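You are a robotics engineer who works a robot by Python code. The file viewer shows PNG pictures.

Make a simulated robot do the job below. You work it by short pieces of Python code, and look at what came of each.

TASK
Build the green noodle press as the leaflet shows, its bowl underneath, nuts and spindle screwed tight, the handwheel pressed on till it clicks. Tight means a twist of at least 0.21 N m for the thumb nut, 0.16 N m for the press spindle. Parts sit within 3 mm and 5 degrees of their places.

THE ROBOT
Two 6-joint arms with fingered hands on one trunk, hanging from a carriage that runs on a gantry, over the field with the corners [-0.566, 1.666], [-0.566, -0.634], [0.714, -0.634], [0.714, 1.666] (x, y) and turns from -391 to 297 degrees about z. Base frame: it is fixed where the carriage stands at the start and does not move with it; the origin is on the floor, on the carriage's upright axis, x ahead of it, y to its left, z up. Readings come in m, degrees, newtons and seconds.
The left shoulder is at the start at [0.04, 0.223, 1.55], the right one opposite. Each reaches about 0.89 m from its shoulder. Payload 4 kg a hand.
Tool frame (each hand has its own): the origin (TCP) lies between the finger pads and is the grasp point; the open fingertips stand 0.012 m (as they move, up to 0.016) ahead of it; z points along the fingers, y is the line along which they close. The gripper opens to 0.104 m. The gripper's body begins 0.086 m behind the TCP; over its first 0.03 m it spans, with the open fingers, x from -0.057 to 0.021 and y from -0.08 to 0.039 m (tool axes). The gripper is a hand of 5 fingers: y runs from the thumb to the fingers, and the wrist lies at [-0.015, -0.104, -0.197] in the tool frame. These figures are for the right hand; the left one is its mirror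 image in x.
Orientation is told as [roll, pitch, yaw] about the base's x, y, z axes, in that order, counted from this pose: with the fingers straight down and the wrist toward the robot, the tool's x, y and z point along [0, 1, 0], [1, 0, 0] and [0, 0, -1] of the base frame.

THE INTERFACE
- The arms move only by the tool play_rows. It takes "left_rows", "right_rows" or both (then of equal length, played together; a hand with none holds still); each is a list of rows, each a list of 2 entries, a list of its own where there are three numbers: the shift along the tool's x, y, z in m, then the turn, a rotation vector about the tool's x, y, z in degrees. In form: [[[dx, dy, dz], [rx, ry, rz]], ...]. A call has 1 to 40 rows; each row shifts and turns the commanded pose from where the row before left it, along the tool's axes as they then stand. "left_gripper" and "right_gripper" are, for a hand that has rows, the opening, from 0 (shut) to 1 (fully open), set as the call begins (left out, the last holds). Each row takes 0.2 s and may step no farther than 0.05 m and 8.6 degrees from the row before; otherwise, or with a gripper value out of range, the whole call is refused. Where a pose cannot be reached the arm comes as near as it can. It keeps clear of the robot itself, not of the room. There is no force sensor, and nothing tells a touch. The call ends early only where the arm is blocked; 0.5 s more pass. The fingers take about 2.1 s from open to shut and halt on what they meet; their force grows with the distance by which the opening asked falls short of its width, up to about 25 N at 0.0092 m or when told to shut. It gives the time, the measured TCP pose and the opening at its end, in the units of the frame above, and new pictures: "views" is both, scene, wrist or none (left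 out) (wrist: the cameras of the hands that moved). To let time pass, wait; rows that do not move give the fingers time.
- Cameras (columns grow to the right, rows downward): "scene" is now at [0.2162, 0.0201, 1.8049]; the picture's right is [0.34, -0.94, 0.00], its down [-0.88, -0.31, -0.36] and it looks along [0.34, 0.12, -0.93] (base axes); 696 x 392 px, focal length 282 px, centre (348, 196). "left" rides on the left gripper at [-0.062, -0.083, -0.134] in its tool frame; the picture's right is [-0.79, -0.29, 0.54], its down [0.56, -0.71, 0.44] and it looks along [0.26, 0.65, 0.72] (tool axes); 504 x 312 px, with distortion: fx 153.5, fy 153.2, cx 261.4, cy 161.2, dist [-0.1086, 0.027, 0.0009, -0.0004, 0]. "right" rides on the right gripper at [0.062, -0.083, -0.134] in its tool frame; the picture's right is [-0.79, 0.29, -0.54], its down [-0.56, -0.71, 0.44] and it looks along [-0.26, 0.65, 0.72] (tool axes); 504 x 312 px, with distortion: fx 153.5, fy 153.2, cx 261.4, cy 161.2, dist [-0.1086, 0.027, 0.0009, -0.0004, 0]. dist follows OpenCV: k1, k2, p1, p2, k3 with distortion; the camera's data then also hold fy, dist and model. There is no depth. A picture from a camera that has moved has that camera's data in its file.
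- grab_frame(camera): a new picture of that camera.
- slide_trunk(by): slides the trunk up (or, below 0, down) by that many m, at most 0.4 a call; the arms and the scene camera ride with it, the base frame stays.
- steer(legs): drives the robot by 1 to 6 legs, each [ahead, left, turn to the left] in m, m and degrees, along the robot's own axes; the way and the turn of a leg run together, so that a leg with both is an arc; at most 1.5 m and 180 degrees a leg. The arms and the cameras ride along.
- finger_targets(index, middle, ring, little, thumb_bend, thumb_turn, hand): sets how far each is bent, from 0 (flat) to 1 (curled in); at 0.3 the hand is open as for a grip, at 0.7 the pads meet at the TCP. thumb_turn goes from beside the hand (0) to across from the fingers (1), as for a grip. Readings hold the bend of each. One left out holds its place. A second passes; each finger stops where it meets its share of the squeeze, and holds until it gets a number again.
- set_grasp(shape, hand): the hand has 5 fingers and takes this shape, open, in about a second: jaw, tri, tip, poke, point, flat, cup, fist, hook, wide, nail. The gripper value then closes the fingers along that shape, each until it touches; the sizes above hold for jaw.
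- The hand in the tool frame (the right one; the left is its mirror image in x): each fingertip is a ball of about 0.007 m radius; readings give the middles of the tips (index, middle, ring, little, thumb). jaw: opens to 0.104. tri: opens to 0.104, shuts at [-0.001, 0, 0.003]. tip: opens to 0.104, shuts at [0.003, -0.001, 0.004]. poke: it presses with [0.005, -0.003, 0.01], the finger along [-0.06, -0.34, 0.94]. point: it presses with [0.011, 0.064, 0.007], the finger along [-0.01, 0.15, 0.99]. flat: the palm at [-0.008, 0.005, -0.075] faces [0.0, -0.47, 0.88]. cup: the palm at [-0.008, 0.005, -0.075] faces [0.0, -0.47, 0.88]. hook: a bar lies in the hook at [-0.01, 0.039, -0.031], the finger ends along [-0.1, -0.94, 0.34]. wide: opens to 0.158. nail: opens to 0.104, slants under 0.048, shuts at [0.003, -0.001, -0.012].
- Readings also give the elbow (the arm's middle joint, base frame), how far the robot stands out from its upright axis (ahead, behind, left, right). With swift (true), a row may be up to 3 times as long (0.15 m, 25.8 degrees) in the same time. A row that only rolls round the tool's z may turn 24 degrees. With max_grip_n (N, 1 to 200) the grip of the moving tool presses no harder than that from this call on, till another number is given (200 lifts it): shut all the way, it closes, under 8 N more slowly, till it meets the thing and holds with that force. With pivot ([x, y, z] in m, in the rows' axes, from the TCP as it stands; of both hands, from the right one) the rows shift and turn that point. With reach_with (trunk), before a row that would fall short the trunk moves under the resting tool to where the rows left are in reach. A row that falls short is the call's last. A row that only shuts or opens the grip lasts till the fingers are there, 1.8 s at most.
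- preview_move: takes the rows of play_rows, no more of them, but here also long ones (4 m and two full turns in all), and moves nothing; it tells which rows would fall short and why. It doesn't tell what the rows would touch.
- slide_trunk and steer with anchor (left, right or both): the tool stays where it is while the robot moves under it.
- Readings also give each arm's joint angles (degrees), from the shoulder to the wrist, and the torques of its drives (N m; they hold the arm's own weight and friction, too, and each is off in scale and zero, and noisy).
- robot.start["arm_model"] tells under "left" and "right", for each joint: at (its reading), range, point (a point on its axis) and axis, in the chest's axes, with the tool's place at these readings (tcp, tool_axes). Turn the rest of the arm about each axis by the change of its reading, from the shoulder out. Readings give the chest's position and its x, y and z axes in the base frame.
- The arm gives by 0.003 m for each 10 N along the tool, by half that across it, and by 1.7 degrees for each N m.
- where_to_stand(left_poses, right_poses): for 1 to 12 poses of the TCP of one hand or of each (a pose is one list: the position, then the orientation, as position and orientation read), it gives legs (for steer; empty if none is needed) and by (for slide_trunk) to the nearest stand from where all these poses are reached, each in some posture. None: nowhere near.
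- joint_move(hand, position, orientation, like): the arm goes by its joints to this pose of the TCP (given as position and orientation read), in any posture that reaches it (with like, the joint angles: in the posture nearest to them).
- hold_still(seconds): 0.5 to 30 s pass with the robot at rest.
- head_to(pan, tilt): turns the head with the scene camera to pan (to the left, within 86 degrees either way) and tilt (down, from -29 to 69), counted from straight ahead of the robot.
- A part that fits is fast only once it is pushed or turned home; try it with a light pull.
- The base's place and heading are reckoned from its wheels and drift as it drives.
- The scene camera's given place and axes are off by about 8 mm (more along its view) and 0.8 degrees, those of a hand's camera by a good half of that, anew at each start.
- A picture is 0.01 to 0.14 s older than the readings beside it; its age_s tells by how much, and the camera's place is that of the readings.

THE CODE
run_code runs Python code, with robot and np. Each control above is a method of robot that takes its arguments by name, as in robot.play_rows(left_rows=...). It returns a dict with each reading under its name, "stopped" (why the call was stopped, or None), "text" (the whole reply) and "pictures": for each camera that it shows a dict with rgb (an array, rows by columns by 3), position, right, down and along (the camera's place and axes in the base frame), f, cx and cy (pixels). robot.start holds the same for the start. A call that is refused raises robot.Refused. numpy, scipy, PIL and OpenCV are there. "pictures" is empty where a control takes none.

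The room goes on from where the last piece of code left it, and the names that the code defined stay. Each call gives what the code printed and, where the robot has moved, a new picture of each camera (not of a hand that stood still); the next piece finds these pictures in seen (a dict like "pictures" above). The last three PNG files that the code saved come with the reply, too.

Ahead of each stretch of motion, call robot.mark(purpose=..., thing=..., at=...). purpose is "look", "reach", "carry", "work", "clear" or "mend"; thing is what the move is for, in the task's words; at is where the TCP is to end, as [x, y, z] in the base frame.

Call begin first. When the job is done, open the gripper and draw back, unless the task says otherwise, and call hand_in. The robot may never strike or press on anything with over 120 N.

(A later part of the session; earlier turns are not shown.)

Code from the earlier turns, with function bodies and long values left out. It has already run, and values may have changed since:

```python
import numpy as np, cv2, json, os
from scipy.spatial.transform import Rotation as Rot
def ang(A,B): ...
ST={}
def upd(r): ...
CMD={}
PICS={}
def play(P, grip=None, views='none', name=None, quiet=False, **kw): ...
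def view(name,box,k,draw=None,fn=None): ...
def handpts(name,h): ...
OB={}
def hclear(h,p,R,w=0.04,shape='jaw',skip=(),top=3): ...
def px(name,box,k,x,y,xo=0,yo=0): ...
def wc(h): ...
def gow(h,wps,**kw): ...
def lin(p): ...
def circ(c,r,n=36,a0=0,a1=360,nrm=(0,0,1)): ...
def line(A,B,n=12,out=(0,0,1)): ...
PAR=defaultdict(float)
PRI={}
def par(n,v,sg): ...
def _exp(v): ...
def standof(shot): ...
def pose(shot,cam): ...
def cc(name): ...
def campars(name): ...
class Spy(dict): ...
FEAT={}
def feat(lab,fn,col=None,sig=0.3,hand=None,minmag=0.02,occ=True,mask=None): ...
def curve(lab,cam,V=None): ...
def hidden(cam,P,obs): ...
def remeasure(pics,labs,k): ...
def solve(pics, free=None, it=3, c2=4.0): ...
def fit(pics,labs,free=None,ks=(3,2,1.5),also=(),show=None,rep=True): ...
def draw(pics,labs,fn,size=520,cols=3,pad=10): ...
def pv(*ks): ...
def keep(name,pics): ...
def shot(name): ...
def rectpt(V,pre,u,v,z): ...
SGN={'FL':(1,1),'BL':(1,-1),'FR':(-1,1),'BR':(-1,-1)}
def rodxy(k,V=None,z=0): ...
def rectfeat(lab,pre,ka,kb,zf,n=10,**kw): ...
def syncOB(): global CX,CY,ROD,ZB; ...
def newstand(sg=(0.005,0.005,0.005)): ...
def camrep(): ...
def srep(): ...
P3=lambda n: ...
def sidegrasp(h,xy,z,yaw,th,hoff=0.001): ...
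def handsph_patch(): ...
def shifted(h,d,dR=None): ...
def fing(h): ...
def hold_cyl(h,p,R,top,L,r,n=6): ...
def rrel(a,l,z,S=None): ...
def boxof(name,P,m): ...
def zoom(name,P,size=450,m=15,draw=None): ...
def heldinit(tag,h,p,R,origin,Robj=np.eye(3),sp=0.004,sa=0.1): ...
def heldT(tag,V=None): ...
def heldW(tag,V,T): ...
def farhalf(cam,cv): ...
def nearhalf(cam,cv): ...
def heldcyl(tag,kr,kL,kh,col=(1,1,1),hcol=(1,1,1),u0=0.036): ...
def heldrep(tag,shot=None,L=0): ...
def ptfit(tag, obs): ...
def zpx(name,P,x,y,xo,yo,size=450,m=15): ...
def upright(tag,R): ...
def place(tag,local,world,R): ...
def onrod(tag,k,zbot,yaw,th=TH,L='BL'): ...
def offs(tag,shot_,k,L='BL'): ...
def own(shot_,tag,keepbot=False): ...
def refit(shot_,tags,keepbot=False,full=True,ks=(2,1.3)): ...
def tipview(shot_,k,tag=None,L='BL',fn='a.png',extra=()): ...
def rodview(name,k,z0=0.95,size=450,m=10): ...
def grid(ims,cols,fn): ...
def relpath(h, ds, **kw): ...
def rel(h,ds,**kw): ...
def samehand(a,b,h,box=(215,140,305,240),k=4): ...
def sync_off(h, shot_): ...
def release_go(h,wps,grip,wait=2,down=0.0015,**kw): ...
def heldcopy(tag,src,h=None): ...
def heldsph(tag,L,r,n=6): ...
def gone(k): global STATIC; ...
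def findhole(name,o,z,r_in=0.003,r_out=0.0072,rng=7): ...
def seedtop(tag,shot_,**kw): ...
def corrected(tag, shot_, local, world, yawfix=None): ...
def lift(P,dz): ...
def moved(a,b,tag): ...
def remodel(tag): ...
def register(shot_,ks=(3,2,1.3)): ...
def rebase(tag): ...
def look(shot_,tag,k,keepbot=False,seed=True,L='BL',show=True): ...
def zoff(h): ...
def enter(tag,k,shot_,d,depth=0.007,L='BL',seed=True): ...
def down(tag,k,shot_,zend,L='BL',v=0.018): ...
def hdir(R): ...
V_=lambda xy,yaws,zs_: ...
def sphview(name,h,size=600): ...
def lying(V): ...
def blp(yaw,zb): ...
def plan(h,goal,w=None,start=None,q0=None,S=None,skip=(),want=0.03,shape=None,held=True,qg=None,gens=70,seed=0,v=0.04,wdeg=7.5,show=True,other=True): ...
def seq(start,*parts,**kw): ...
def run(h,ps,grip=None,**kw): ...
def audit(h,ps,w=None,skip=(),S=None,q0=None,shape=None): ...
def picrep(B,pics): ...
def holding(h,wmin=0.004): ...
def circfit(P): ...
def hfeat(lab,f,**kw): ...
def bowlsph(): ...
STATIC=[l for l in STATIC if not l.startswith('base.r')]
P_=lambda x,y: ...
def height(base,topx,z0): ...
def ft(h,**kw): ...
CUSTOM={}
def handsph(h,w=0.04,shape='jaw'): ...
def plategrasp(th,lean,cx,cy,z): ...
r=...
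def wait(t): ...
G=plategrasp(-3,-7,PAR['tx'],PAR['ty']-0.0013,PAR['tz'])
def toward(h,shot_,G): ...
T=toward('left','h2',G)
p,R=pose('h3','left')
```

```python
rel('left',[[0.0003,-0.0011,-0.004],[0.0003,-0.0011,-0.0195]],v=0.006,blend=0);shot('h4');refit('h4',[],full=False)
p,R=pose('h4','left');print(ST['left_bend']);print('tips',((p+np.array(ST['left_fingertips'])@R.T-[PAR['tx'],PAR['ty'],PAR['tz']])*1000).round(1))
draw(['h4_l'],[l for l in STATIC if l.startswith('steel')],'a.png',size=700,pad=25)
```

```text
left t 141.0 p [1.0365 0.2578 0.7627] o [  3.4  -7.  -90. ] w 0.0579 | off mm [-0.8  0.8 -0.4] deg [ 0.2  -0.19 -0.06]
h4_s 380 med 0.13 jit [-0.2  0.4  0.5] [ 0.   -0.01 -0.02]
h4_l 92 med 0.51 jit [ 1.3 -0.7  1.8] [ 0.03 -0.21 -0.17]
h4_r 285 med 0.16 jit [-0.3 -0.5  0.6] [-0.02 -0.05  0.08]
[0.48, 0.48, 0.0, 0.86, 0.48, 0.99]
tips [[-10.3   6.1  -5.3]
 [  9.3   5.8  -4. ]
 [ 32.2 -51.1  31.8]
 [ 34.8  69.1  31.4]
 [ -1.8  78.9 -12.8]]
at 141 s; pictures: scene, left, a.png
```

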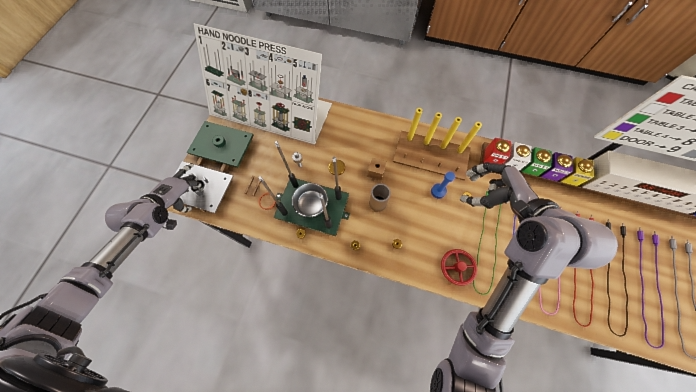

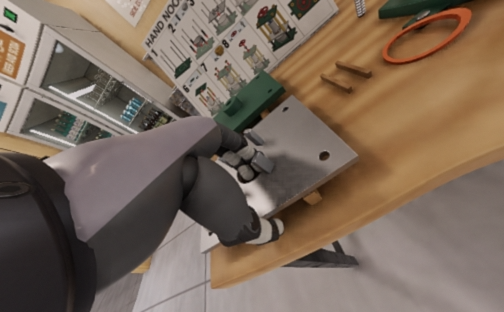

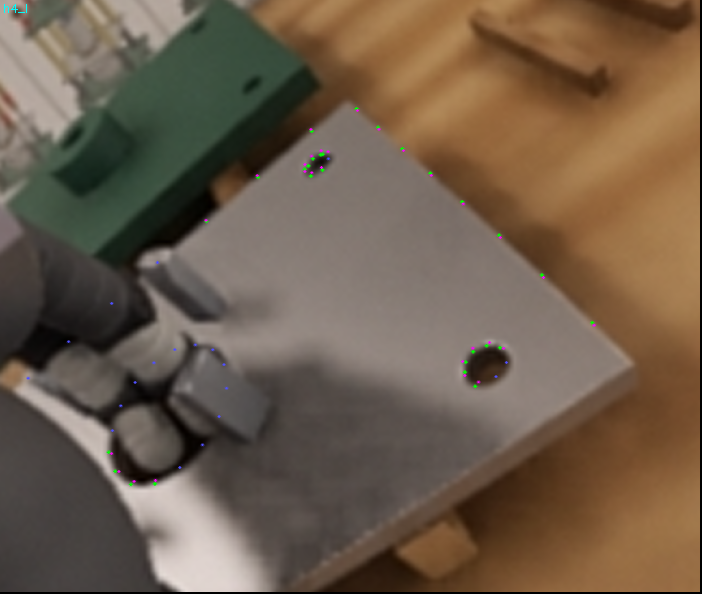

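```python
play({'left':[CMD['left']]},max_grip_n=25);ft('left',index=0.62,middle=0.62,thumb_bend=0.62);tq0=np.array(ST['left_joint torques']);shot('h5')
rel('left',[[0,0,0.012]],v=0.005);print(ST['left_bend'],(np.array(ST['left_fingertips'])*1000).round(1).tolist(),np.array(ST['left_joint torques'])-tq0);shot('h6')
grid([view(n,(190,80,380,260),3.2) for n in('h4_l','h5_l','h6_l')]+[view(n,(150,150,250,225),6) for n in('h4_s','h5_s','h6_s')],3,'a.png')
```

```text
left t 141.7 p [1.0363 0.2577 0.7627] o [  3.4  -7.  -90. ] w 0.0579 | off mm [-1.   0.7 -0.4] deg [ 0.2  -0.19 -0.06]
[0.51, 0.52, 0.0, 0.94, 0.64, 0.98] [[-8.5, 29.8, 6.1], [11.0, 28.7, 6.8], [35.4, 97.2, -23.2], [40.3, -20.7, -56.3], [-4.4, -24.2, 4.5]] 0.0385 None
left t 144.0 p [1.0377 0.2576 0.7739] o [  3.3  -6.7 -90. ] w 0.0376 | off mm [ 0.4  0.6 -1.2] deg [ 0.5  -0.09 -0.07]
[0.52, 0.52, 0.0, 0.94, 0.65, 0.98] [[-8.2, 28.9, 5.8], [9.5, 28.2, 6.8], [35.4, 97.2, -23.2], [40.4, -18.8, -57.5], [-3.9, -22.4, 4.5]] [ 0.25  1.75  0.07  1.34 -0.13  0.86  0.  ]
at 144 s; pictures: scene, left, a.png
```

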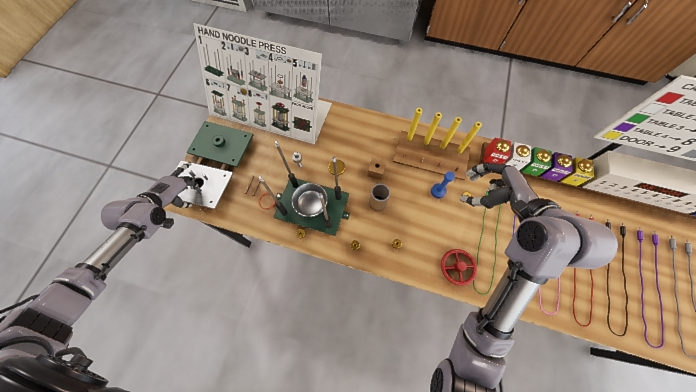

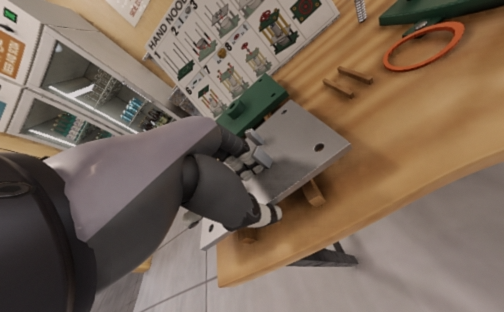

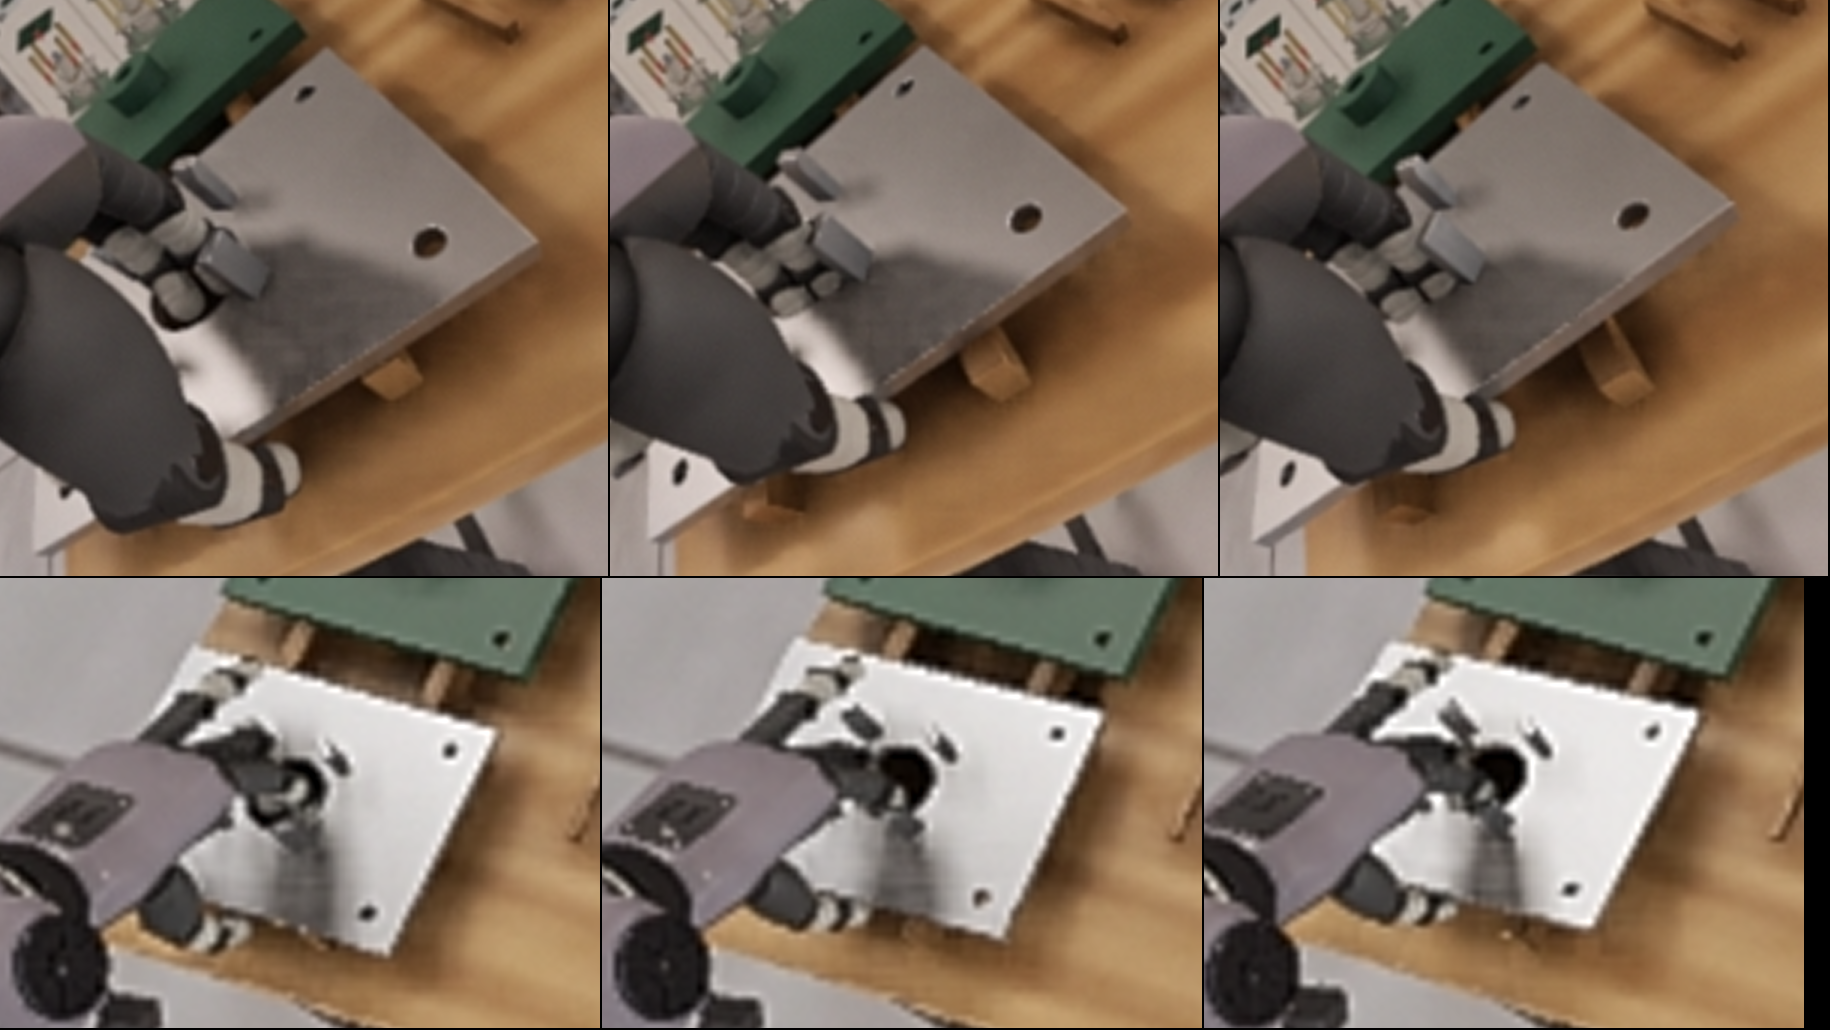

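```python
import os,glob
os.chdir('/workdir/runs/start0')
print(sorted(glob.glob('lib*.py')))
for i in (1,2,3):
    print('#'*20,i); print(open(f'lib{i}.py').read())
```

```text
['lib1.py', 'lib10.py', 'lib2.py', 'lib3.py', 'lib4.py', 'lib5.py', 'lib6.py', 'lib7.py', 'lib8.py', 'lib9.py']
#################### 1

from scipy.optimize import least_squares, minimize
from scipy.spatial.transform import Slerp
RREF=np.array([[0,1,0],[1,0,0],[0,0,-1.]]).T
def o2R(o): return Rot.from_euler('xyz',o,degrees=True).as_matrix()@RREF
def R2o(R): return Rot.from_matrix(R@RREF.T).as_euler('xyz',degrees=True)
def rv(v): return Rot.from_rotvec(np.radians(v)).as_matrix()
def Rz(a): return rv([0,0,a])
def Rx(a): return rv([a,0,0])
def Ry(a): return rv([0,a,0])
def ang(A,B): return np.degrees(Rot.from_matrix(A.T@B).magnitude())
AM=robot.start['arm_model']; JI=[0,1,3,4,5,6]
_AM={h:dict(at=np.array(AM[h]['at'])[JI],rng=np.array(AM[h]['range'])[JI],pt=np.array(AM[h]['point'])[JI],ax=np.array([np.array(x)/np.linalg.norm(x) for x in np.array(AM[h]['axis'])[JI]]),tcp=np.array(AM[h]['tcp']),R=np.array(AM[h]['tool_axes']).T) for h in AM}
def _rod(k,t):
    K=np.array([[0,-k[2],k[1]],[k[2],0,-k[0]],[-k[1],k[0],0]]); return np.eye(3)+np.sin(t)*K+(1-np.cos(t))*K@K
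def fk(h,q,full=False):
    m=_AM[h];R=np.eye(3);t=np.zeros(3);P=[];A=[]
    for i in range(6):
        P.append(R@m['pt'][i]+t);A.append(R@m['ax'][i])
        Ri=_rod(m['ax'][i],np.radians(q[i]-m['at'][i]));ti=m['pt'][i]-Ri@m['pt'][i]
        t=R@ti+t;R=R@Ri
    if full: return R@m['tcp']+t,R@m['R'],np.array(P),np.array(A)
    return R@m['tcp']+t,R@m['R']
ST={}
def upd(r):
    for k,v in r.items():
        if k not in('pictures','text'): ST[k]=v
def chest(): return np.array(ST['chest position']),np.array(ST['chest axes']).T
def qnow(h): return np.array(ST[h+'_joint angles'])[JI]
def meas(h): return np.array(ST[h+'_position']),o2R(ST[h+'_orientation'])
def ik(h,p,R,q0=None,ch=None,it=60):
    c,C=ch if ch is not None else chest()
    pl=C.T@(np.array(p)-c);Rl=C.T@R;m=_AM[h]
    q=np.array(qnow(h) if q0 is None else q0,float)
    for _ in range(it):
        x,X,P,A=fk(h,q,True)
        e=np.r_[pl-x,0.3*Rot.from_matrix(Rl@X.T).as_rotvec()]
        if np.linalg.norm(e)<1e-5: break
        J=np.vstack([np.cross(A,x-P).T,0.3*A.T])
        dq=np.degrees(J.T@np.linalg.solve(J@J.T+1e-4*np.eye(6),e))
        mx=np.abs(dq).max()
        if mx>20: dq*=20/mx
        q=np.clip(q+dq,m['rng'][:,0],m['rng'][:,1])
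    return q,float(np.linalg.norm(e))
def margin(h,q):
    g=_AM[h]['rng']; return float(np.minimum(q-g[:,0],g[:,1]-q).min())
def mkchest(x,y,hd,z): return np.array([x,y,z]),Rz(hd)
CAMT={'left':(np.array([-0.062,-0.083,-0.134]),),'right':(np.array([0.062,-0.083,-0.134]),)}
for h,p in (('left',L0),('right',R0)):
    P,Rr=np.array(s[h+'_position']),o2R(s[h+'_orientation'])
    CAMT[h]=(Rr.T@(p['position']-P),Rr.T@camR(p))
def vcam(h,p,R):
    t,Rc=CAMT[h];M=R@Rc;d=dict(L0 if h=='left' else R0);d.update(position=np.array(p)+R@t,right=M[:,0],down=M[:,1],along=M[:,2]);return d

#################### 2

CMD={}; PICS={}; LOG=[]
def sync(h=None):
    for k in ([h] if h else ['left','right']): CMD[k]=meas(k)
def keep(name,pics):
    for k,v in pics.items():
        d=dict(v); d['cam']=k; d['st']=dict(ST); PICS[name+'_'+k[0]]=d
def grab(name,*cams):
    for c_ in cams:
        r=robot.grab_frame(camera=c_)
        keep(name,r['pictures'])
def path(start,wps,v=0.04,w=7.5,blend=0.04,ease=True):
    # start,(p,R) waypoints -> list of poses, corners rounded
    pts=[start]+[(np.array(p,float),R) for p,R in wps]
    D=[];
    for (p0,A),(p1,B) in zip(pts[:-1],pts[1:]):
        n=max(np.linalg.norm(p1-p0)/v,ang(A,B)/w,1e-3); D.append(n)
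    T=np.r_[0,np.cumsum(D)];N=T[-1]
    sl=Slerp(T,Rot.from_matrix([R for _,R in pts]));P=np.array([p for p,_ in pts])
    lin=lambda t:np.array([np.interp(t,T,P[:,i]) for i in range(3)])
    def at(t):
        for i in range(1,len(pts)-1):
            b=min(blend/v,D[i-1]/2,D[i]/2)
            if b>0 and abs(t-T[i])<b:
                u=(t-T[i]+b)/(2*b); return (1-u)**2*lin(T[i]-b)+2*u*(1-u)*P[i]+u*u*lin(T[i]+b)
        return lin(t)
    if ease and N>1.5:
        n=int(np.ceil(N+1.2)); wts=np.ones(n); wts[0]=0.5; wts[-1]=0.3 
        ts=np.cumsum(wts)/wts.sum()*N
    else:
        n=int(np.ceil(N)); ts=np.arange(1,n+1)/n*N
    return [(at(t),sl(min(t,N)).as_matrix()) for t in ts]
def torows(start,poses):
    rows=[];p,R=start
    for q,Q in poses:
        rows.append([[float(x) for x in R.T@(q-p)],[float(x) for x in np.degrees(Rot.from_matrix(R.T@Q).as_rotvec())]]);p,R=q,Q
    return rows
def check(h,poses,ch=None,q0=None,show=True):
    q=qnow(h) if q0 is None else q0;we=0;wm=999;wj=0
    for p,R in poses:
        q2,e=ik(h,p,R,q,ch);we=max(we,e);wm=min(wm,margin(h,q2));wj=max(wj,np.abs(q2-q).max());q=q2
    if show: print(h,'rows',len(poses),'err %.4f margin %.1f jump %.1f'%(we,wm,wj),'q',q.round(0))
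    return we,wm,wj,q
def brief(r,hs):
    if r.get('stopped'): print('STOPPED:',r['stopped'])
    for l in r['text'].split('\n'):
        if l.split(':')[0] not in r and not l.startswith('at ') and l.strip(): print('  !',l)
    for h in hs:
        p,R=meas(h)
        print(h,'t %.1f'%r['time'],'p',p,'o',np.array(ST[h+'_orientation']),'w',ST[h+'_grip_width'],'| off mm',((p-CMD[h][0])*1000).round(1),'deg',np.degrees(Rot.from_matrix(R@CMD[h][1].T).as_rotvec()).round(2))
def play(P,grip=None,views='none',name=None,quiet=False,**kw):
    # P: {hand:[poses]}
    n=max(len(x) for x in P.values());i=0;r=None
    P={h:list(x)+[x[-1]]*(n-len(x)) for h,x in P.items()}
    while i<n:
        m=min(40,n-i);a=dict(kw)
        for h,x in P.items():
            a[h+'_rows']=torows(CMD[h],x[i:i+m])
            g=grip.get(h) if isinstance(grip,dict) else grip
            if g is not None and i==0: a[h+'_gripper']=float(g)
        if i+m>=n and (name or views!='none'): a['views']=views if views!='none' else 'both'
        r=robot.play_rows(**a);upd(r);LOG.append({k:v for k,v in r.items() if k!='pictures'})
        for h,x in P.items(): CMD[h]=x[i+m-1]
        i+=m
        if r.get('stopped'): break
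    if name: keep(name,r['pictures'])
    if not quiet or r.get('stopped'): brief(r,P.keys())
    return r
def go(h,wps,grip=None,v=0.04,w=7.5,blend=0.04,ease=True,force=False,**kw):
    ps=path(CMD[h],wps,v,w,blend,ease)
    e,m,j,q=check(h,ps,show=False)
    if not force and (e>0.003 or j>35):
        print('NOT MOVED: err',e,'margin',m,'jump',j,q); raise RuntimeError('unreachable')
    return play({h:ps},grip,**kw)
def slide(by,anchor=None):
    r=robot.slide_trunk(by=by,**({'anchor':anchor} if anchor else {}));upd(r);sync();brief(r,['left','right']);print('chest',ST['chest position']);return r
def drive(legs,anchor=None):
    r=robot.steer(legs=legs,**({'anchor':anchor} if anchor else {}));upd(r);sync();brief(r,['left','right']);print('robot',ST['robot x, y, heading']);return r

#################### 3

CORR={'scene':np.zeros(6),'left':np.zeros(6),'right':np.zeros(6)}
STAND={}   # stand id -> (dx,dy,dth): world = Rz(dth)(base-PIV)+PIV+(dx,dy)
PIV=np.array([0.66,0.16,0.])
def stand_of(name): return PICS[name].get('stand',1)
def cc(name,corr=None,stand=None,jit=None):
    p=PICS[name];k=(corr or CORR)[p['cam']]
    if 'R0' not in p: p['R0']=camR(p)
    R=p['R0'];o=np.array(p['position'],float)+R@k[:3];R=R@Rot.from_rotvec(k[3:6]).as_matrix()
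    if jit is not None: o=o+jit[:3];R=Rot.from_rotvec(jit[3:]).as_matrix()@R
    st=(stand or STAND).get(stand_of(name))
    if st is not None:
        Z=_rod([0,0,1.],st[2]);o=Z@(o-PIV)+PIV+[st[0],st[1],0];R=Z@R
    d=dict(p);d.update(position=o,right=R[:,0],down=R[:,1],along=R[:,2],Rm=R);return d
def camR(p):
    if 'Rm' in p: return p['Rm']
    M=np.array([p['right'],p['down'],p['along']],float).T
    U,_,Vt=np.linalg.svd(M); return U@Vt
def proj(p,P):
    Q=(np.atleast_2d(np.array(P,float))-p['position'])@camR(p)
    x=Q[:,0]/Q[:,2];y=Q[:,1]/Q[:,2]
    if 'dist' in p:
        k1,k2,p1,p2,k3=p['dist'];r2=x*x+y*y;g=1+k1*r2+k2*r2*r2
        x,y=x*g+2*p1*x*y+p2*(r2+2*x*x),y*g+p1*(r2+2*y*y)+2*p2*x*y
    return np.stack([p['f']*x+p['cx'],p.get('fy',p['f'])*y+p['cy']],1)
at 144 s; pictures: none, as the robot has not moved
```

View /workdir/runs/start0/lib7.py

```text
     1	
     2	from scipy.ndimage import gaussian_filter1d
     3	def lin(p):
     4	    if 'lin' not in p: p['lin']=(p['rgb'].astype(np.float32)/255)**1.6
     5	    return p['lin']
     6	def findedge(name,uv,nr,k=2.5,col=None):
     7	    im=lin(PICS[name]);ts=np.arange(-k-1.5,k+1.51,0.25);tg=np.stack([-nr[:,1],nr[:,0]],1);prof=0
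     8	    for o in(-0.6,0,0.6):
     9	        X=(uv+o*tg)[:,None]+ts[None,:,None]*nr[:,None]
    10	        prof=prof+cv2.remap(im,X[...,0].astype(np.float32),X[...,1].astype(np.float32),cv2.INTER_CUBIC,borderMode=cv2.BORDER_REPLICATE)/3
    11	    g=gaussian_filter1d(prof,1.6,axis=1,order=1,mode='nearest')*4
    12	    g=np.linalg.norm(g,axis=2) if col is None else np.maximum(0,g@(np.array(col)/np.linalg.norm(col)))
    13	    wg=g*np.exp(-ts**2/(2*(k*0.9)**2));wg[:,np.abs(ts)>k]=0;i=wg.argmax(1);off=np.zeros(len(uv));mag=np.zeros(len(uv))
    14	    for j in range(len(uv)):
    15	        a=i[j]
    16	        while 0<a<len(ts)-1 and max(g[j,a-1],g[j,a+1])>g[j,a]: a+=1 if g[j,a+1]>g[j,a-1] else -1
    17	        if a<2 or a>len(ts)-3 or abs(ts[a])>k: continue
    18	        d=g[j,a-2]-2*g[j,a]+g[j,a+2]
    19	        off[j]=ts[a]+(0.25*(g[j,a-2]-g[j,a+2])/d if d<0 else 0);mag[j]=g[j,a]
    20	    H,W_=im.shape[:2];mag[(uv[:,0]<3)|(uv[:,1]<3)|(uv[:,0]>W_-4)|(uv[:,1]>H-4)]=0
    21	    return off,mag
    22	def basis(n):
    23	    n=np.array(n,float)/np.linalg.norm(n);a=np.array([1.,0,0])-n*n[0]
    24	    if np.linalg.norm(a)<0.3: a=np.array([0,1.,0])-n*n[1]
    25	    a/=np.linalg.norm(a);return a,np.cross(n,a),n
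    26	# curve generators return (points, tangents, outward)
    27	def circ(c,r,n=36,a0=0,a1=360,nrm=(0,0,1)):
    28	    t=np.radians(np.linspace(a0,a1,n,endpoint=(a1-a0)<360));a,b,_=basis(nrm);O=np.cos(t)[:,None]*a+np.sin(t)[:,None]*b
    29	    return np.array(c)+r*O,-np.sin(t)[:,None]*a+np.cos(t)[:,None]*b,O
    30	def line(A,B,n=12,out=(0,0,1)):
    31	    A,B=np.array(A,float),np.array(B,float);t=np.linspace(0,1,n)[:,None];return A+t*(B-A),np.tile((B-A)/np.linalg.norm(B-A),(n,1)),np.tile(np.array(out,float),(n,1))
    32	def cyl(cam,A,B,r,n=12,sides=(1,-1)):
    33	    A,B=np.array(A,float),np.array(B,float);ax=(B-A)/np.linalg.norm(B-A);v=cam['position']-A;v=v-ax*(v@ax);d=np.linalg.norm(v);v/=d;s_=np.cross(ax,v)
    34	    L=[line(A+r*o,B+r*o,n,o) for o in [sg*s_*np.sqrt(1-(r/d)**2)+v*r/d for sg in sides]]
    35	    return tuple(np.vstack(x) for x in zip(*L))
    36	def occl(cam,P,sph):
    37	    # True where the ray to P passes through one of the spheres
    38	    C,r=sph;o=cam['position'];D=P-o;L=np.linalg.norm(D,axis=1);D=D/L[:,None];t=(C-o)@D.T
    39	    d2=((C-o)**2).sum(1)[:,None]-t*t
    40	    return ((d2<(r**2)[:,None])&(t>0.02)&(t<L[None])).any(0)
    41	def robsph(name):
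    42	    p=PICS[name]
    43	    if 'sph' not in p:
    44	        st=p['st'];Cs=[];rs=[];c,C=np.array(st['chest position']),np.array(st['chest axes']).T
    45	        for h in('left','right'):
    46	            P,r,l=handsph(h,st[h+'_grip_width'],st[h+'_shape']);P=np.array(st[h+'_position'])+P@o2R(st[h+'_orientation']).T
    47	            k=[i for i in range(len(l)) if not(p['cam']==h and l[i] in('cam',))]
    48	            _,_,J,A=fk(h,np.array(st[h+'_joint angles'])[JI],True);Pa,ra,_=armsph((J@C.T+c)[None],(A@C.T)[None]);Cs+=[P[k],Pa[0]];rs+=[r[k]+0.002,ra+0.005]
    49	        p['sph']=(np.vstack(Cs),np.concatenate(rs))
    50	    C,r=p['sph'];st=STAND.get(p['stand'],np.zeros(3));return (C-PIV)@_rod([0,0,1.],st[2]).T+PIV+[st[0],st[1],0],r
    51	def measure(name,cam,cv,k=2.5,col=None,minmag=0.02,occ=True):
    52	    P,T,O=cv;front=((P-cam['position'])@cam['along'])>0.25*np.linalg.norm(P-cam['position'],axis=1)
    53	    uv=proj(cam,P);uv[~front]=-9;t=proj(cam,P+T*2e-4)-uv;t/=np.linalg.norm(t,axis=1)[:,None]+1e-12;nr=np.stack([t[:,1],-t[:,0]],1)
    54	    nr*=np.where(((proj(cam,P+O*2e-4)-uv)*nr).sum(1)<0,-1,1)[:,None]
    55	    off,mag=findedge(name,np.clip(uv,-50,2000),nr,k,col);ok=(mag>minmag)&front
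    56	    if occ: ok&=~occl(cam,P,robsph(name))
    57	    return uv+off[:,None]*nr,nr,ok
    58	def efit(model,x0,sig,ks=(3,2,1.5),prior=None,camf=None,show=None,s_px=0.3,occ=True,minmag=0.02):
    59	    # model(x,camf)-> list of (picname,curve,colour or None); camf(x,name)->camera
    60	    x0=np.array(x0,float);sig=np.array(sig,float);x=x0.copy()
    61	    cache={}
    62	    cf=camf or (lambda x,n:cache.setdefault(n,None) or cache.__setitem__(n,cc(n)) or cache[n])
    63	    for k in ks:
    64	        M=[measure(n,cf(x,n),cv,k,col,minmag,occ) for n,cv,col in model(x,lambda n:cf(x,n))]
    65	        def f(z):
    66	            x=x0+z*sig;cs={}
    67	            g=lambda n:cs[n] if n in cs else cs.setdefault(n,cf(x,n))
    68	            r=[((proj(g(n),cv[0][ok])-uv[ok])*nr[ok]).sum(1)/s_px for (n,cv,_),(uv,nr,ok) in zip(model(x,g),M)]
    69	            return np.concatenate(r+[z]+([prior(x)] if prior else []))
    70	        def loss(z2):
    71	            rho=np.array([z2,np.ones_like(z2),np.zeros_like(z2)]);m=sum(o.sum() for _,_,o in M);a=z2[:m];c2=4.0
    72	            rho[0,:m]=c2*np.log1p(a/c2);rho[1,:m]=1/(1+a/c2);rho[2,:m]=0;return rho
    73	        o=least_squares(f,(x-x0)/sig,loss=loss,diff_step=None,max_nfev=25);x=x0+o.x*sig
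    74	    m=sum(ok.sum() for _,_,ok in M);res=o.fun[:m]*s_px
    75	    sd=np.sqrt(np.diag(np.linalg.inv(o.jac.T@o.jac)))*sig
    76	    info=dict(n=int(m),med=float(np.median(np.abs(res))) if m else -1,sd=sd,M=M,curves=model(x,lambda n:cf(x,n)),cams={n:cf(x,n) for n,_,_ in model(x,lambda n:cf(x,n))})
    77	    if show: showfit(info,show)
    78	    return x,info
    79	def showfit(info,fn,size=520,pad=10):
    80	    ims=[]
    81	    for n,cam in info['cams'].items():
    82	        L=[(cv,m) for (nn,cv,_),m in zip(info['curves'],info['M']) if nn==n];uv=np.vstack([m[0][m[2]] for _,m in L])
    83	        if len(uv)==0: continue
    84	        lo=uv.min(0)-pad;hi=uv.max(0)+pad;k=min(14,size/max(hi-lo));M=np.array([[1/k,0,lo[0]],[0,1/k,lo[1]]])
    85	        t=cv2.warpAffine(cam['rgb'],M,tuple(int(v) for v in (hi-lo)*k),flags=cv2.INTER_CUBIC|cv2.WARP_INVERSE_MAP)
    86	        for cv,(u,nr,ok) in L:
    87	            for q,o_ in zip((proj(cam,cv[0])-lo)*k,ok):
    88	                if np.abs(q).max()<5000: cv2.circle(t,tuple(int(z) for z in np.round(q*16)),14,(255,0,255) if o_ else (80,80,255),-1,cv2.LINE_AA,4)
    89	            for q in (u[ok]-lo)*k: cv2.circle(t,tuple(int(z) for z in np.round(q*16)),12,(0,255,0),-1,cv2.LINE_AA,4)
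    90	        cv2.putText(t,n,(2,12),0,0.4,(0,255,255),1);ims.append(t)
    91	    grid(ims,min(3,len(ims)),fn)
    92	
```

```python
import inspect
print([ (k,round(PAR[k],4)) for k in PRI if not k.startswith(('j:','k:','s:','f:')) and ':' not in k])
print([k for k in FEAT])
print(STATIC)
print({k:(v[0],)+tuple(np.round(x,4) for x in v[1:3]) for k,v in OB.items()})
print([k for k in PICS if k[0]=='h'])
view('h6_l',(60,20,460,312),3.5,fn='a.png')
view('h6_s',(0,0,696,392),2,fn='b.png')
```

```text
[('cx', np.float64(0.6588)), ('cy', np.float64(0.1651)), ('ca', np.float64(-0.0006)), ('zb', np.float64(0.7547)), ('ba', np.float64(0.1045)), ('bb', np.float64(0.0749)), ('dx', np.float64(0.075)), ('dy', np.float64(0.05)), ('ri', np.float64(0.0345)), ('ro', np.float64(0.0398)), ('rr', np.float64(0.0037)), ('gx', np.float64(1.0387)), ('gy', np.float64(0.0453)), ('ga', np.float64(-0.0007)), ('gz', np.float64(0.7731)), ('gA', np.float64(0.0946)), ('gB', np.float64(0.068)), ('gh', np.float64(0.0048)), ('tx', np.float64(1.0385)), ('ty', np.float64(0.2151)), ('ta', np.float64(0.0004)), ('tz', np.float64(0.7691)), ('tA', np.float64(0.0946)), ('tB', np.float64(0.0679)), ('th', np.float64(0.0046)), ('tH', np.float64(0.0219)), ('gH', np.float64(0.0075)), ('gZ', np.float64(0.7915)), ('Bz', np.float64(0.8151)), ('Br', np.float64(0.0098)), ('Bh', np.float64(0.0047)), ('Yz', np.float64(0.9059)), ('Yr', np.float64(0.0102)), ('Yh', np.float64(0.0039)), ('Nz', np.float64(0.7595)), ('Nh', np.float64(0.0036)), ('B1x', np.float64(0.5372)), ('B1y', np.float64(0.2689)), ('Y1x', np.float64(0.4085)), ('Y1y', np.float64(-0.1748)), ('N1x', np.float64(0.6598)), ('N1y', np.float64(0.2657)), ('B2x', np.float64(0.4376)), ('B2y', np.float64(0.2444)), ('Y2x', np.float64(0.3484)), ('Y2y', np.float64(-0.1748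)), ('N2x', np.float64(0.4866)), ('N2y', np.float64(0.2518)), ('B3x', np.float64(0.5181)), ('B3y', np.float64(-0.1497)), ('Y3x', np.float64(0.2883)), ('Y3y', np.float64(-0.1748)), ('N3x', np.float64(0.3639)), ('N3y', np.float64(0.2103)), ('B4x', np.float64(0.2015)), ('B4y', np.float64(-0.2186)), ('Y4x', np.float64(0.2282)), ('Y4y', np.float64(-0.1747)), ('N4x', np.float64(0.1818)), ('N4y', np.float64(-0.0078)), ('kx', np.float64(0.4886)), ('ky', np.float64(-0.0148)), ('kz', np.float64(0.7907)), ('kr', np.float64(0.0077)), ('Ox', np.float64(0.8056)), ('Oy', np.float64(0.192)), ('Oz', np.float64(0.7445)), ('Or', np.float64(0.0306)), ('Oi', np.float64(0.0226)), ('Rx', np.float64(0.4543)), ('Ry', np.float64(0.0928)), ('Rz', np.float64(0.8356)), ('Rr', np.float64(0.0296)), ('Ri', np.float64(0.0243)), ('Dx', np.float64(0.6236)), ('Dy', np.float64(0.0082)), ('Dz', np.float64(0.7506)), ('Dr', np.float64(0.0276)), ('BL', np.float64(0.0747)), ('Lx', np.float64(0.5527)), ('Ly', np.float64(0.2976)), ('La', np.float64(1.1583)), ('Lz', np.float64(0.7515)), ('Wx', np.float64(0.6583)), ('Wy', np.float64(0.1657)), ('Wz', np.float64(0.8051)), ('Wr', 0.0546)]
['base.L', 'base.R', 'base.F', 'base.B', 'base.ro', 'base.ri', 'rodFL.c', 'rodBL.c', 'rodFR.c', 'rodBR.c', 'green.L', 'green.R', 'green.F', 'green.B', 'green.hFL', 'green.hBL', 'green.hFR', 'green.hBR', 'steel.L', 'steel.R', 'steel.F', 'steel.B', 'steel.hFL', 'steel.hBL', 'steel.hFR', 'steel.hBR', 'steel.H', 'green.H', 'B1.c', 'B1.t', 'Y1.c', 'Y1.h', 'N1.h', 'B2.c', 'B2.t', 'Y2.c', 'Y2.h', 'N2.h', 'B3.c', 'B3.t', 'Y3.c', 'Y3.h', 'N3.h', 'B4.c', 'B4.t', 'Y4.c', 'Y4.h', 'N4.h', 'block.h', 'oring.o', 'oring.i', 'barrel.i', 'barrel.o', 'die.o', 'HB3.up', 'HB3.lo', 'HB3.top', 'HB3.bot', 'HB3.h', 'HB4.up', 'HB4.lo', 'HB4.top', 'HB4.bot', 'HB4.h',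 'B1.h', 'B2.h', 'B3.h', 'B4.h', 'HB2.up', 'HB2.lo', 'HB2.top', 'HB2.bot', 'HB2.h', 'HB1.up', 'HB1.lo', 'HB1.top', 'HB1.bot', 'HB1.h', 'lying.c', 'lying.a', 'lying.b', 'bowl.o', 'HW.o']
['base.L', 'base.R', 'base.F', 'base.B', 'rodFL.c', 'rodBL.c', 'rodFR.c', 'rodBR.c', 'green.L', 'green.R', 'green.F', 'green.B', 'green.hFL', 'green.hBL', 'green.hFR', 'green.hBR', 'steel.L', 'steel.R', 'steel.F', 'steel.B', 'steel.hFL', 'steel.hBL', 'steel.hFR', 'steel.hBR', 'steel.H', 'green.H', 'Y1.c', 'Y1.h', 'N1.h', 'Y2.c', 'Y2.h', 'N2.h', 'Y3.c', 'Y3.h', 'N3.h', 'Y4.c', 'Y4.h', 'N4.h', 'block.h', 'oring.o', 'oring.i', 'barrel.i', 'barrel.o', 'die.o']
{'table': ('b', array([0.1  , 0.025, 0.701]), array([1.045, 0.29 , 0.04 ])), 'base': ('b', array([0.6588, 0.1651, 0.7487]), array([0.1045, 0.075 , 0.006 ])), 'rodFL': ('c', np.float64(0.7339), np.float64(0.215)), 'rodBL': ('c', np.float64(0.7338), np.float64(0.1151)), 'rodFR': ('c', np.float64(0.5838), np.float64(0.2151)), 'rodBR': ('c', np.float64(0.5838), np.float64(0.1152)), 'N1': ('c', np.float64(0.6598), np.float64(0.2657)), 'N2': ('c', np.float64(0.4866), np.float64(0.2518)), 'N3': ('c', np.float64(0.3639), np.float64(0.2103)), 'N4': ('c', np.float64(0.1818), np.float64(-0.0078)), 'Y1': ('c', np.float64(0.4085), np.float64(-0.1748)), 'Y2': ('c', np.float64(0.3484), np.float64(-0.1748)), 'Y3': ('c', np.float64(0.2883), np.float64(-0.1748)), 'Y4': ('c', np.float64(0.2282), np.float64(-0.1747)), 'die': ('c', np.float64(0.6235), np.float64(0.0086)), 'oring': ('c', np.float64(0.8051), np.float64(0.1918)), 'barrel': ('c', np.float64(0.4548), np.float64(0.0925)), 'plunger': ('c', np.float64(0.271), np.float64(-0.001)), 'wheel': ('c', np.float64(0.172), np.float64(0.2229)), 'spindle': ('c', np.float64(0.7487), np.float64(0.0365)), 'block':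 ('b', array([ 0.4891, -0.0148,  0.766 ]), array([0.027, 0.027, 0.025])), 'steel': ('b', array([1.0385, 0.2151, 0.7661]), array([0.094, 0.068, 0.003])), 'green': ('b', array([1.0375, 0.0453, 0.769 ]), array([0.0945, 0.068 , 0.005 ])), 'rack': ('b', array([ 0.323, -0.14 ,  0.741]), array([0.128, 0.066, 0.004])), 'pins': ('b', array([ 0.323, -0.1  ,  0.753]), array([0.095, 0.003, 0.018])), 'leaf': ('b', array([ 0.9388, -0.1326,  0.8713]), array([0.21  , 0.1491, 0.004 ])), 'leaf2': ('b', array([ 0.94 , -0.2  ,  0.798]), array([0.21, 0.05, 0.06])), 'tins': ('b', array([-0.028, -0.18 ,  0.793]), array([0.178, 0.033, 0.045])), 'tray': ('b', array([-0.02 , -0.18 ,  0.744]), array([0.18 , 0.045, 0.007])), 'leaf3': ('b', array([-0.4  , -0.2  ,  0.868]), array([0.29, 0.15, 0.14])), 'SBR': ('c', np.float64(0.5838), np.float64(0.1152)), 'SFR': ('c', np.float64(0.5838), np.float64(0.2151)), 'SFL': ('c', np.float64(0.7339), np.float64(0.215)), 'spindle2': ('c', np.float64(0.7487), np.float64(0.0365)), 'SBL': ('c', np.float64(0.7338), np.float64(0.1151)), 'bowl': ('c', np.float64(0.6588), np.float64(0.1651)), 'studFL': ('b', array([1.062 , 0.2386, 0.7831]), array([0.0025, 0.0055, 0.014 ])), 'studBL': ('b', array([1.062 , 0.1916, 0.7831]), array([0.0025, 0.0055, 0.014 ])), 'studFR': ('b', array([1.015 , 0.2386, 0.7831]), array([0.0025, 0.0055, 0.014 ])), 'studBR': ('b', array([1.015 , 0.1916, 0.7831]), array([0.0025, 0.0055, 0.014 ]))}
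['h0_s', 'h0_l', 'h0_r', 'h1_s', 'h1_l', 'h1_r', 'h2_s', 'h2_l', 'h2_r', 'h3_s', 'h3_l', 'h3_r', 'h4_s', 'h4_l', 'h4_r', 'h5_s', 'h5_l', 'h5_r', 'h6_s', 'h6_l', 'h6_r']
at 144 s; pictures: a.png, b.png
```

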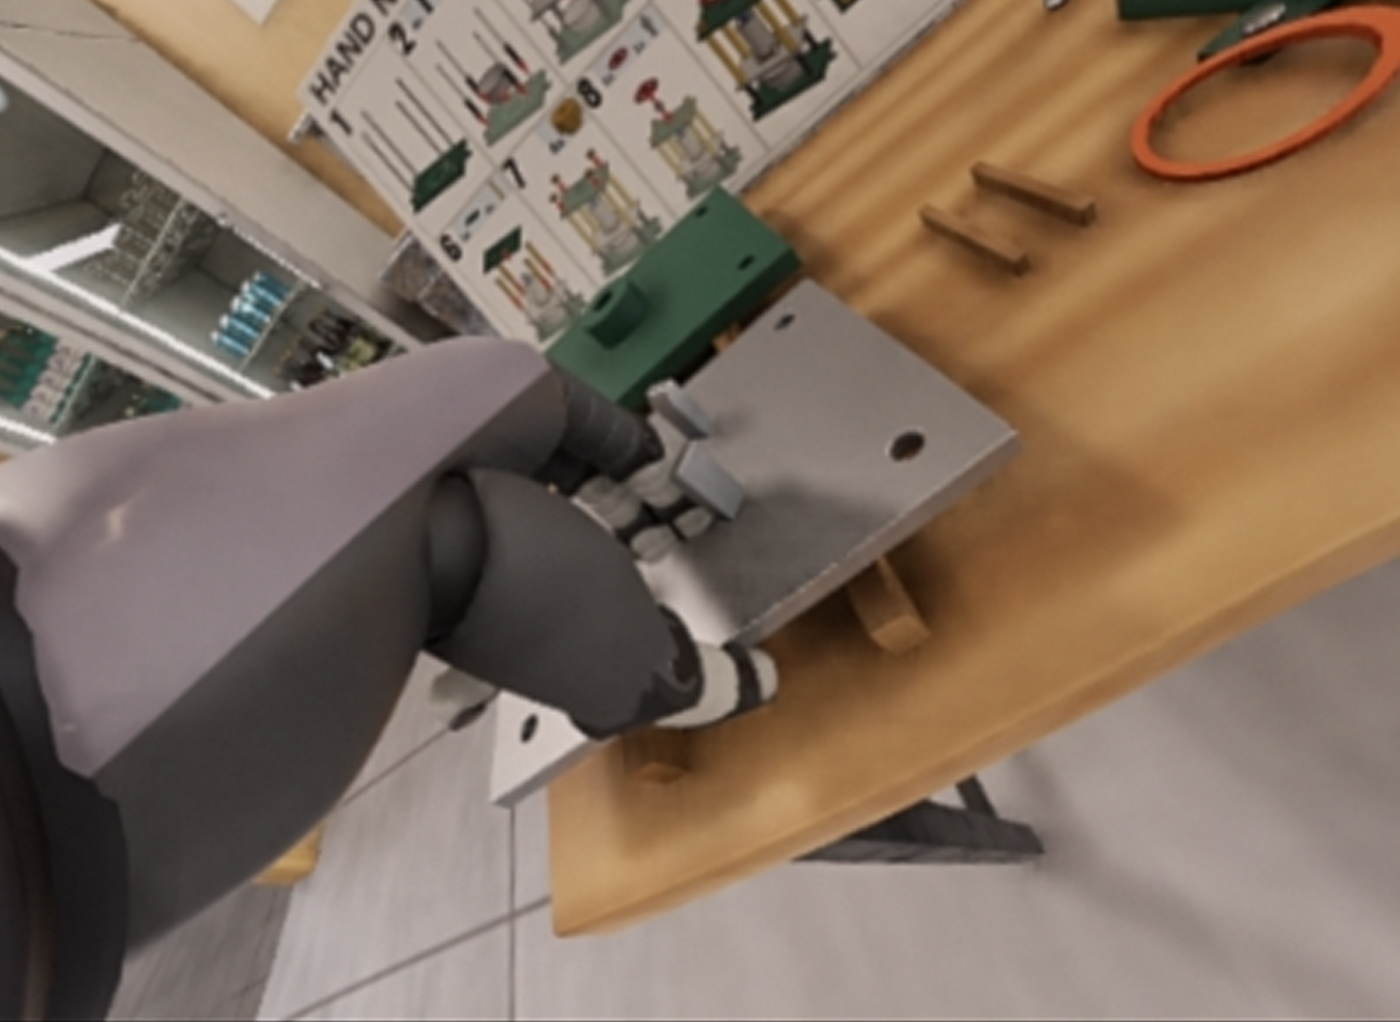

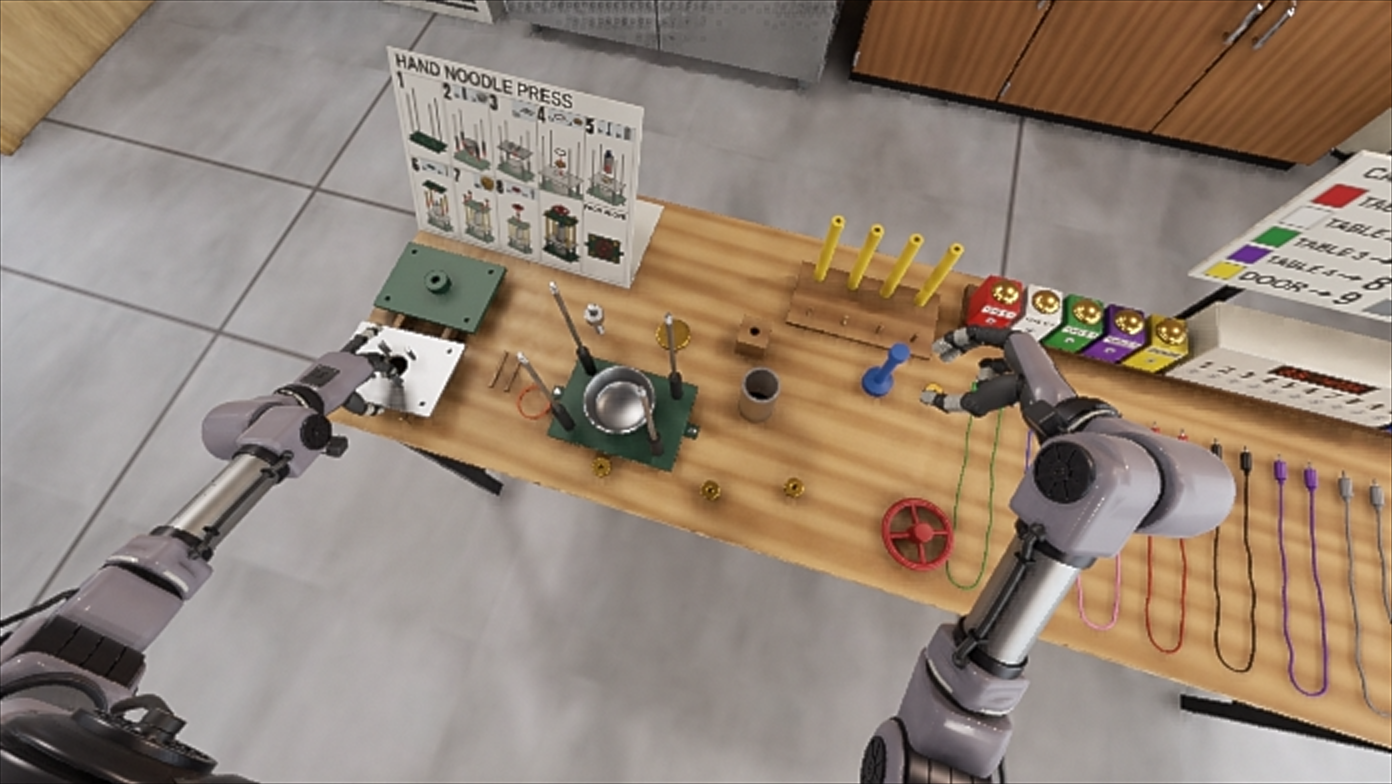

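```python
for k in ['steel','studFL','studBL','studFR','studBR']:
    try: gone(k)
    except Exception as e: print(k,e); OB.pop(k,None)
print([s_ for s_ in STATIC if 'steel' in s_], [k for k in OB if 'st' in k])
p,R=pose('h6','left')
heldinit('HS','left',p,R,[1.0385,0.2071,0.781],np.eye(3),sp=0.01,sa=0.15)
par('tT',0.006,0.002)
def platefeat(tag,kA,kB,kh,kT,hcol=None):
    labs=[]
    for k,(su,sv) in SGN.items():
        hfeat(tag+'.h'+k,lambda V,c,o,R,su=su,sv=sv:circ(o+R@np.array([su*V['dx'],sv*V['dy'],0]),V[kh],14,nrm=R[:,2]),col=(1,1,1),sig=0.3);labs.append(tag+'.h'+k)
    for nm,(su,sv) in dict(L=(1,0),R=(-1,0),F=(0,1),B=(0,-1)).items():
        def f(V,c,o,R,su=su,sv=sv,z=0):
            a,b=V[kA],V[kB];e=0.9;zz=-V[kT] if z else 0
            return line(o+R@np.array([su*a-sv*a*e,sv*b-su*b*e,zz]),o+R@np.array([su*a+sv*a*e,sv*b+su*b*e,zz]),14,R@np.array([su,sv,0.]))
        hfeat(tag+'.'+nm,f,mask=lambda cam,cv:((cam['position']-cv[0])*cv[2]).sum(1)<0);labs.append(tag+'.'+nm)
        hfeat(tag+'.n'+nm,f,mask=lambda cam,cv:(((cam['position']-cv[0])*cv[2]).sum(1)>0)&(cam['cam']!='scene'),sig=0.5);labs.append(tag+'.n'+nm)
        hfeat(tag+'.u'+nm,lambda V,c,o,R,f=f:f(V,c,o,R,z=1),mask=lambda cam,cv:(((cam['position']-cv[0])*cv[2]).sum(1)>0)&(cam['cam']!='scene'),sig=0.5);labs.append(tag+'.u'+nm)
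    return labs
LS=platefeat('HS','tA','tB','th','tT')
print(FEAT['HS.hFL'])
def a_(x,y): return 60+x/3.5,20+y/3.5
def b_(x,y): return x/2,y/2
print(px.__doc__)
A,B=PAR['tA'],PAR['tB']
obs=[('h6_l',(-.075,.05,0),*a_(906,445)),('h6_l',(-.075,-.05,0),*a_(784,322)),('h6_l',(.075,.05,0),*a_(530,727)),('h6_l',(-A,B,0),*a_(1018,433)),('h6_l',(-A,-B,0),*a_(807,278)),('h6_l',(A,B,0),*a_(492,797)),
     ('h6_s',(-.075,.05,0),*b_(423,403)),('h6_s',(-.075,-.05,0),*b_(450,349))]
ptfit('HS',obs);heldrep('HS')
o,Ro=heldW('HS',PAR,pose('h6','left'));print(o,Rot.from_matrix(Ro).as_rotvec(degrees=True))
```

```text
[] []
{'fn': <function hfeat.<locals>.<lambda> at 0x7f96a71b2340>, 'col': (1, 1, 1), 'sig': 0.3, 'hand': 'left', 'minmag': 0.02, 'occ': True, 'mask': None}
None
[ 0.6  0.2  0.3 -0.3  0.2 -0.8 -0.8 -0.  -0.1 -0.2 -0.2  0.8  0.1  0.1  0.1  0.8  0.1  0.1 -0.8  0.3 -0.   0.9]
HS d [ 0.6  0.6 -8.3] rot [ 4.99 -0.47  2.66] sd [0. 0. 0.] [0. 0. 0.]
[1.0391 0.2077 0.7727] [ 4.9886 -0.4695  2.6566]
at 144 s; pictures: none, as the robot has not moved
```

```python
pics=['h6_l','h6_s']
B=fit(pics,LS+STATIC,free=lambda k:k.startswith(('HS:','j:h6')) or k=='tT',ks=(2.5,1.8,1.3))
draw(pics,LS,'a.png',size=900,cols=2)
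heldrep('HS');pv('tT')
o,Ro=heldW('HS',PAR,pose('h6','left'));print(o,Rot.from_matrix(Ro).as_rotvec(degrees=True))
print('corners top z',[(k,(o+Ro@[su*A,sv*PAR['tB'],0]).round(4)) for k,(su,sv) in SGN.items()])
fing('left')
P,Rm=pose('h6','left');T=np.array(ST['left_fingertips'])
print([(Ro.T@(P+Rm@t-o)*1000).round(1) for t in T])
```

```text
h6_l 123 med 0.16 jit [ 0.7 -0.5  0.8] [-0.1  -0.16 -0.09]
h6_s 397 med 0.13 jit [-0.3  0.3  0.4] [-0.   -0.   -0.01]
HS d [ 1.   2.4 -6. ] rot [ 5.55 -0.21  2.65] sd [0.08 0.29 0.32] [0.12 0.14 0.08]
tT=0.0072(0.3)
[1.0401 0.209  0.7759] [ 5.4526 -0.3695  2.5704]
corners top z [('FL', array([1.1315, 0.2807, 0.7831])), ('BL', array([1.1377, 0.1456, 0.7702])), ('FR', array([0.9425, 0.2723, 0.7815])), ('BR', array([0.9486, 0.1372, 0.7686]))]
left w 0.0376 bend [0.52, 0.52, 0.0, 0.94, 0.65, 0.98] tips [[-8.2, 28.9, 5.8], [9.5, 28.2, 6.8], [-3.9, -22.4, 4.5]]
[array([-9.3, 18.9, -6.2]), array([ 8.4, 18.7, -6.4]), array([ 29.6, -43.1,  38.9]), array([38.4, 77.3, 48.2]), array([ -2.7,  69.1, -15.6])]
at 144 s; pictures: a.png
```

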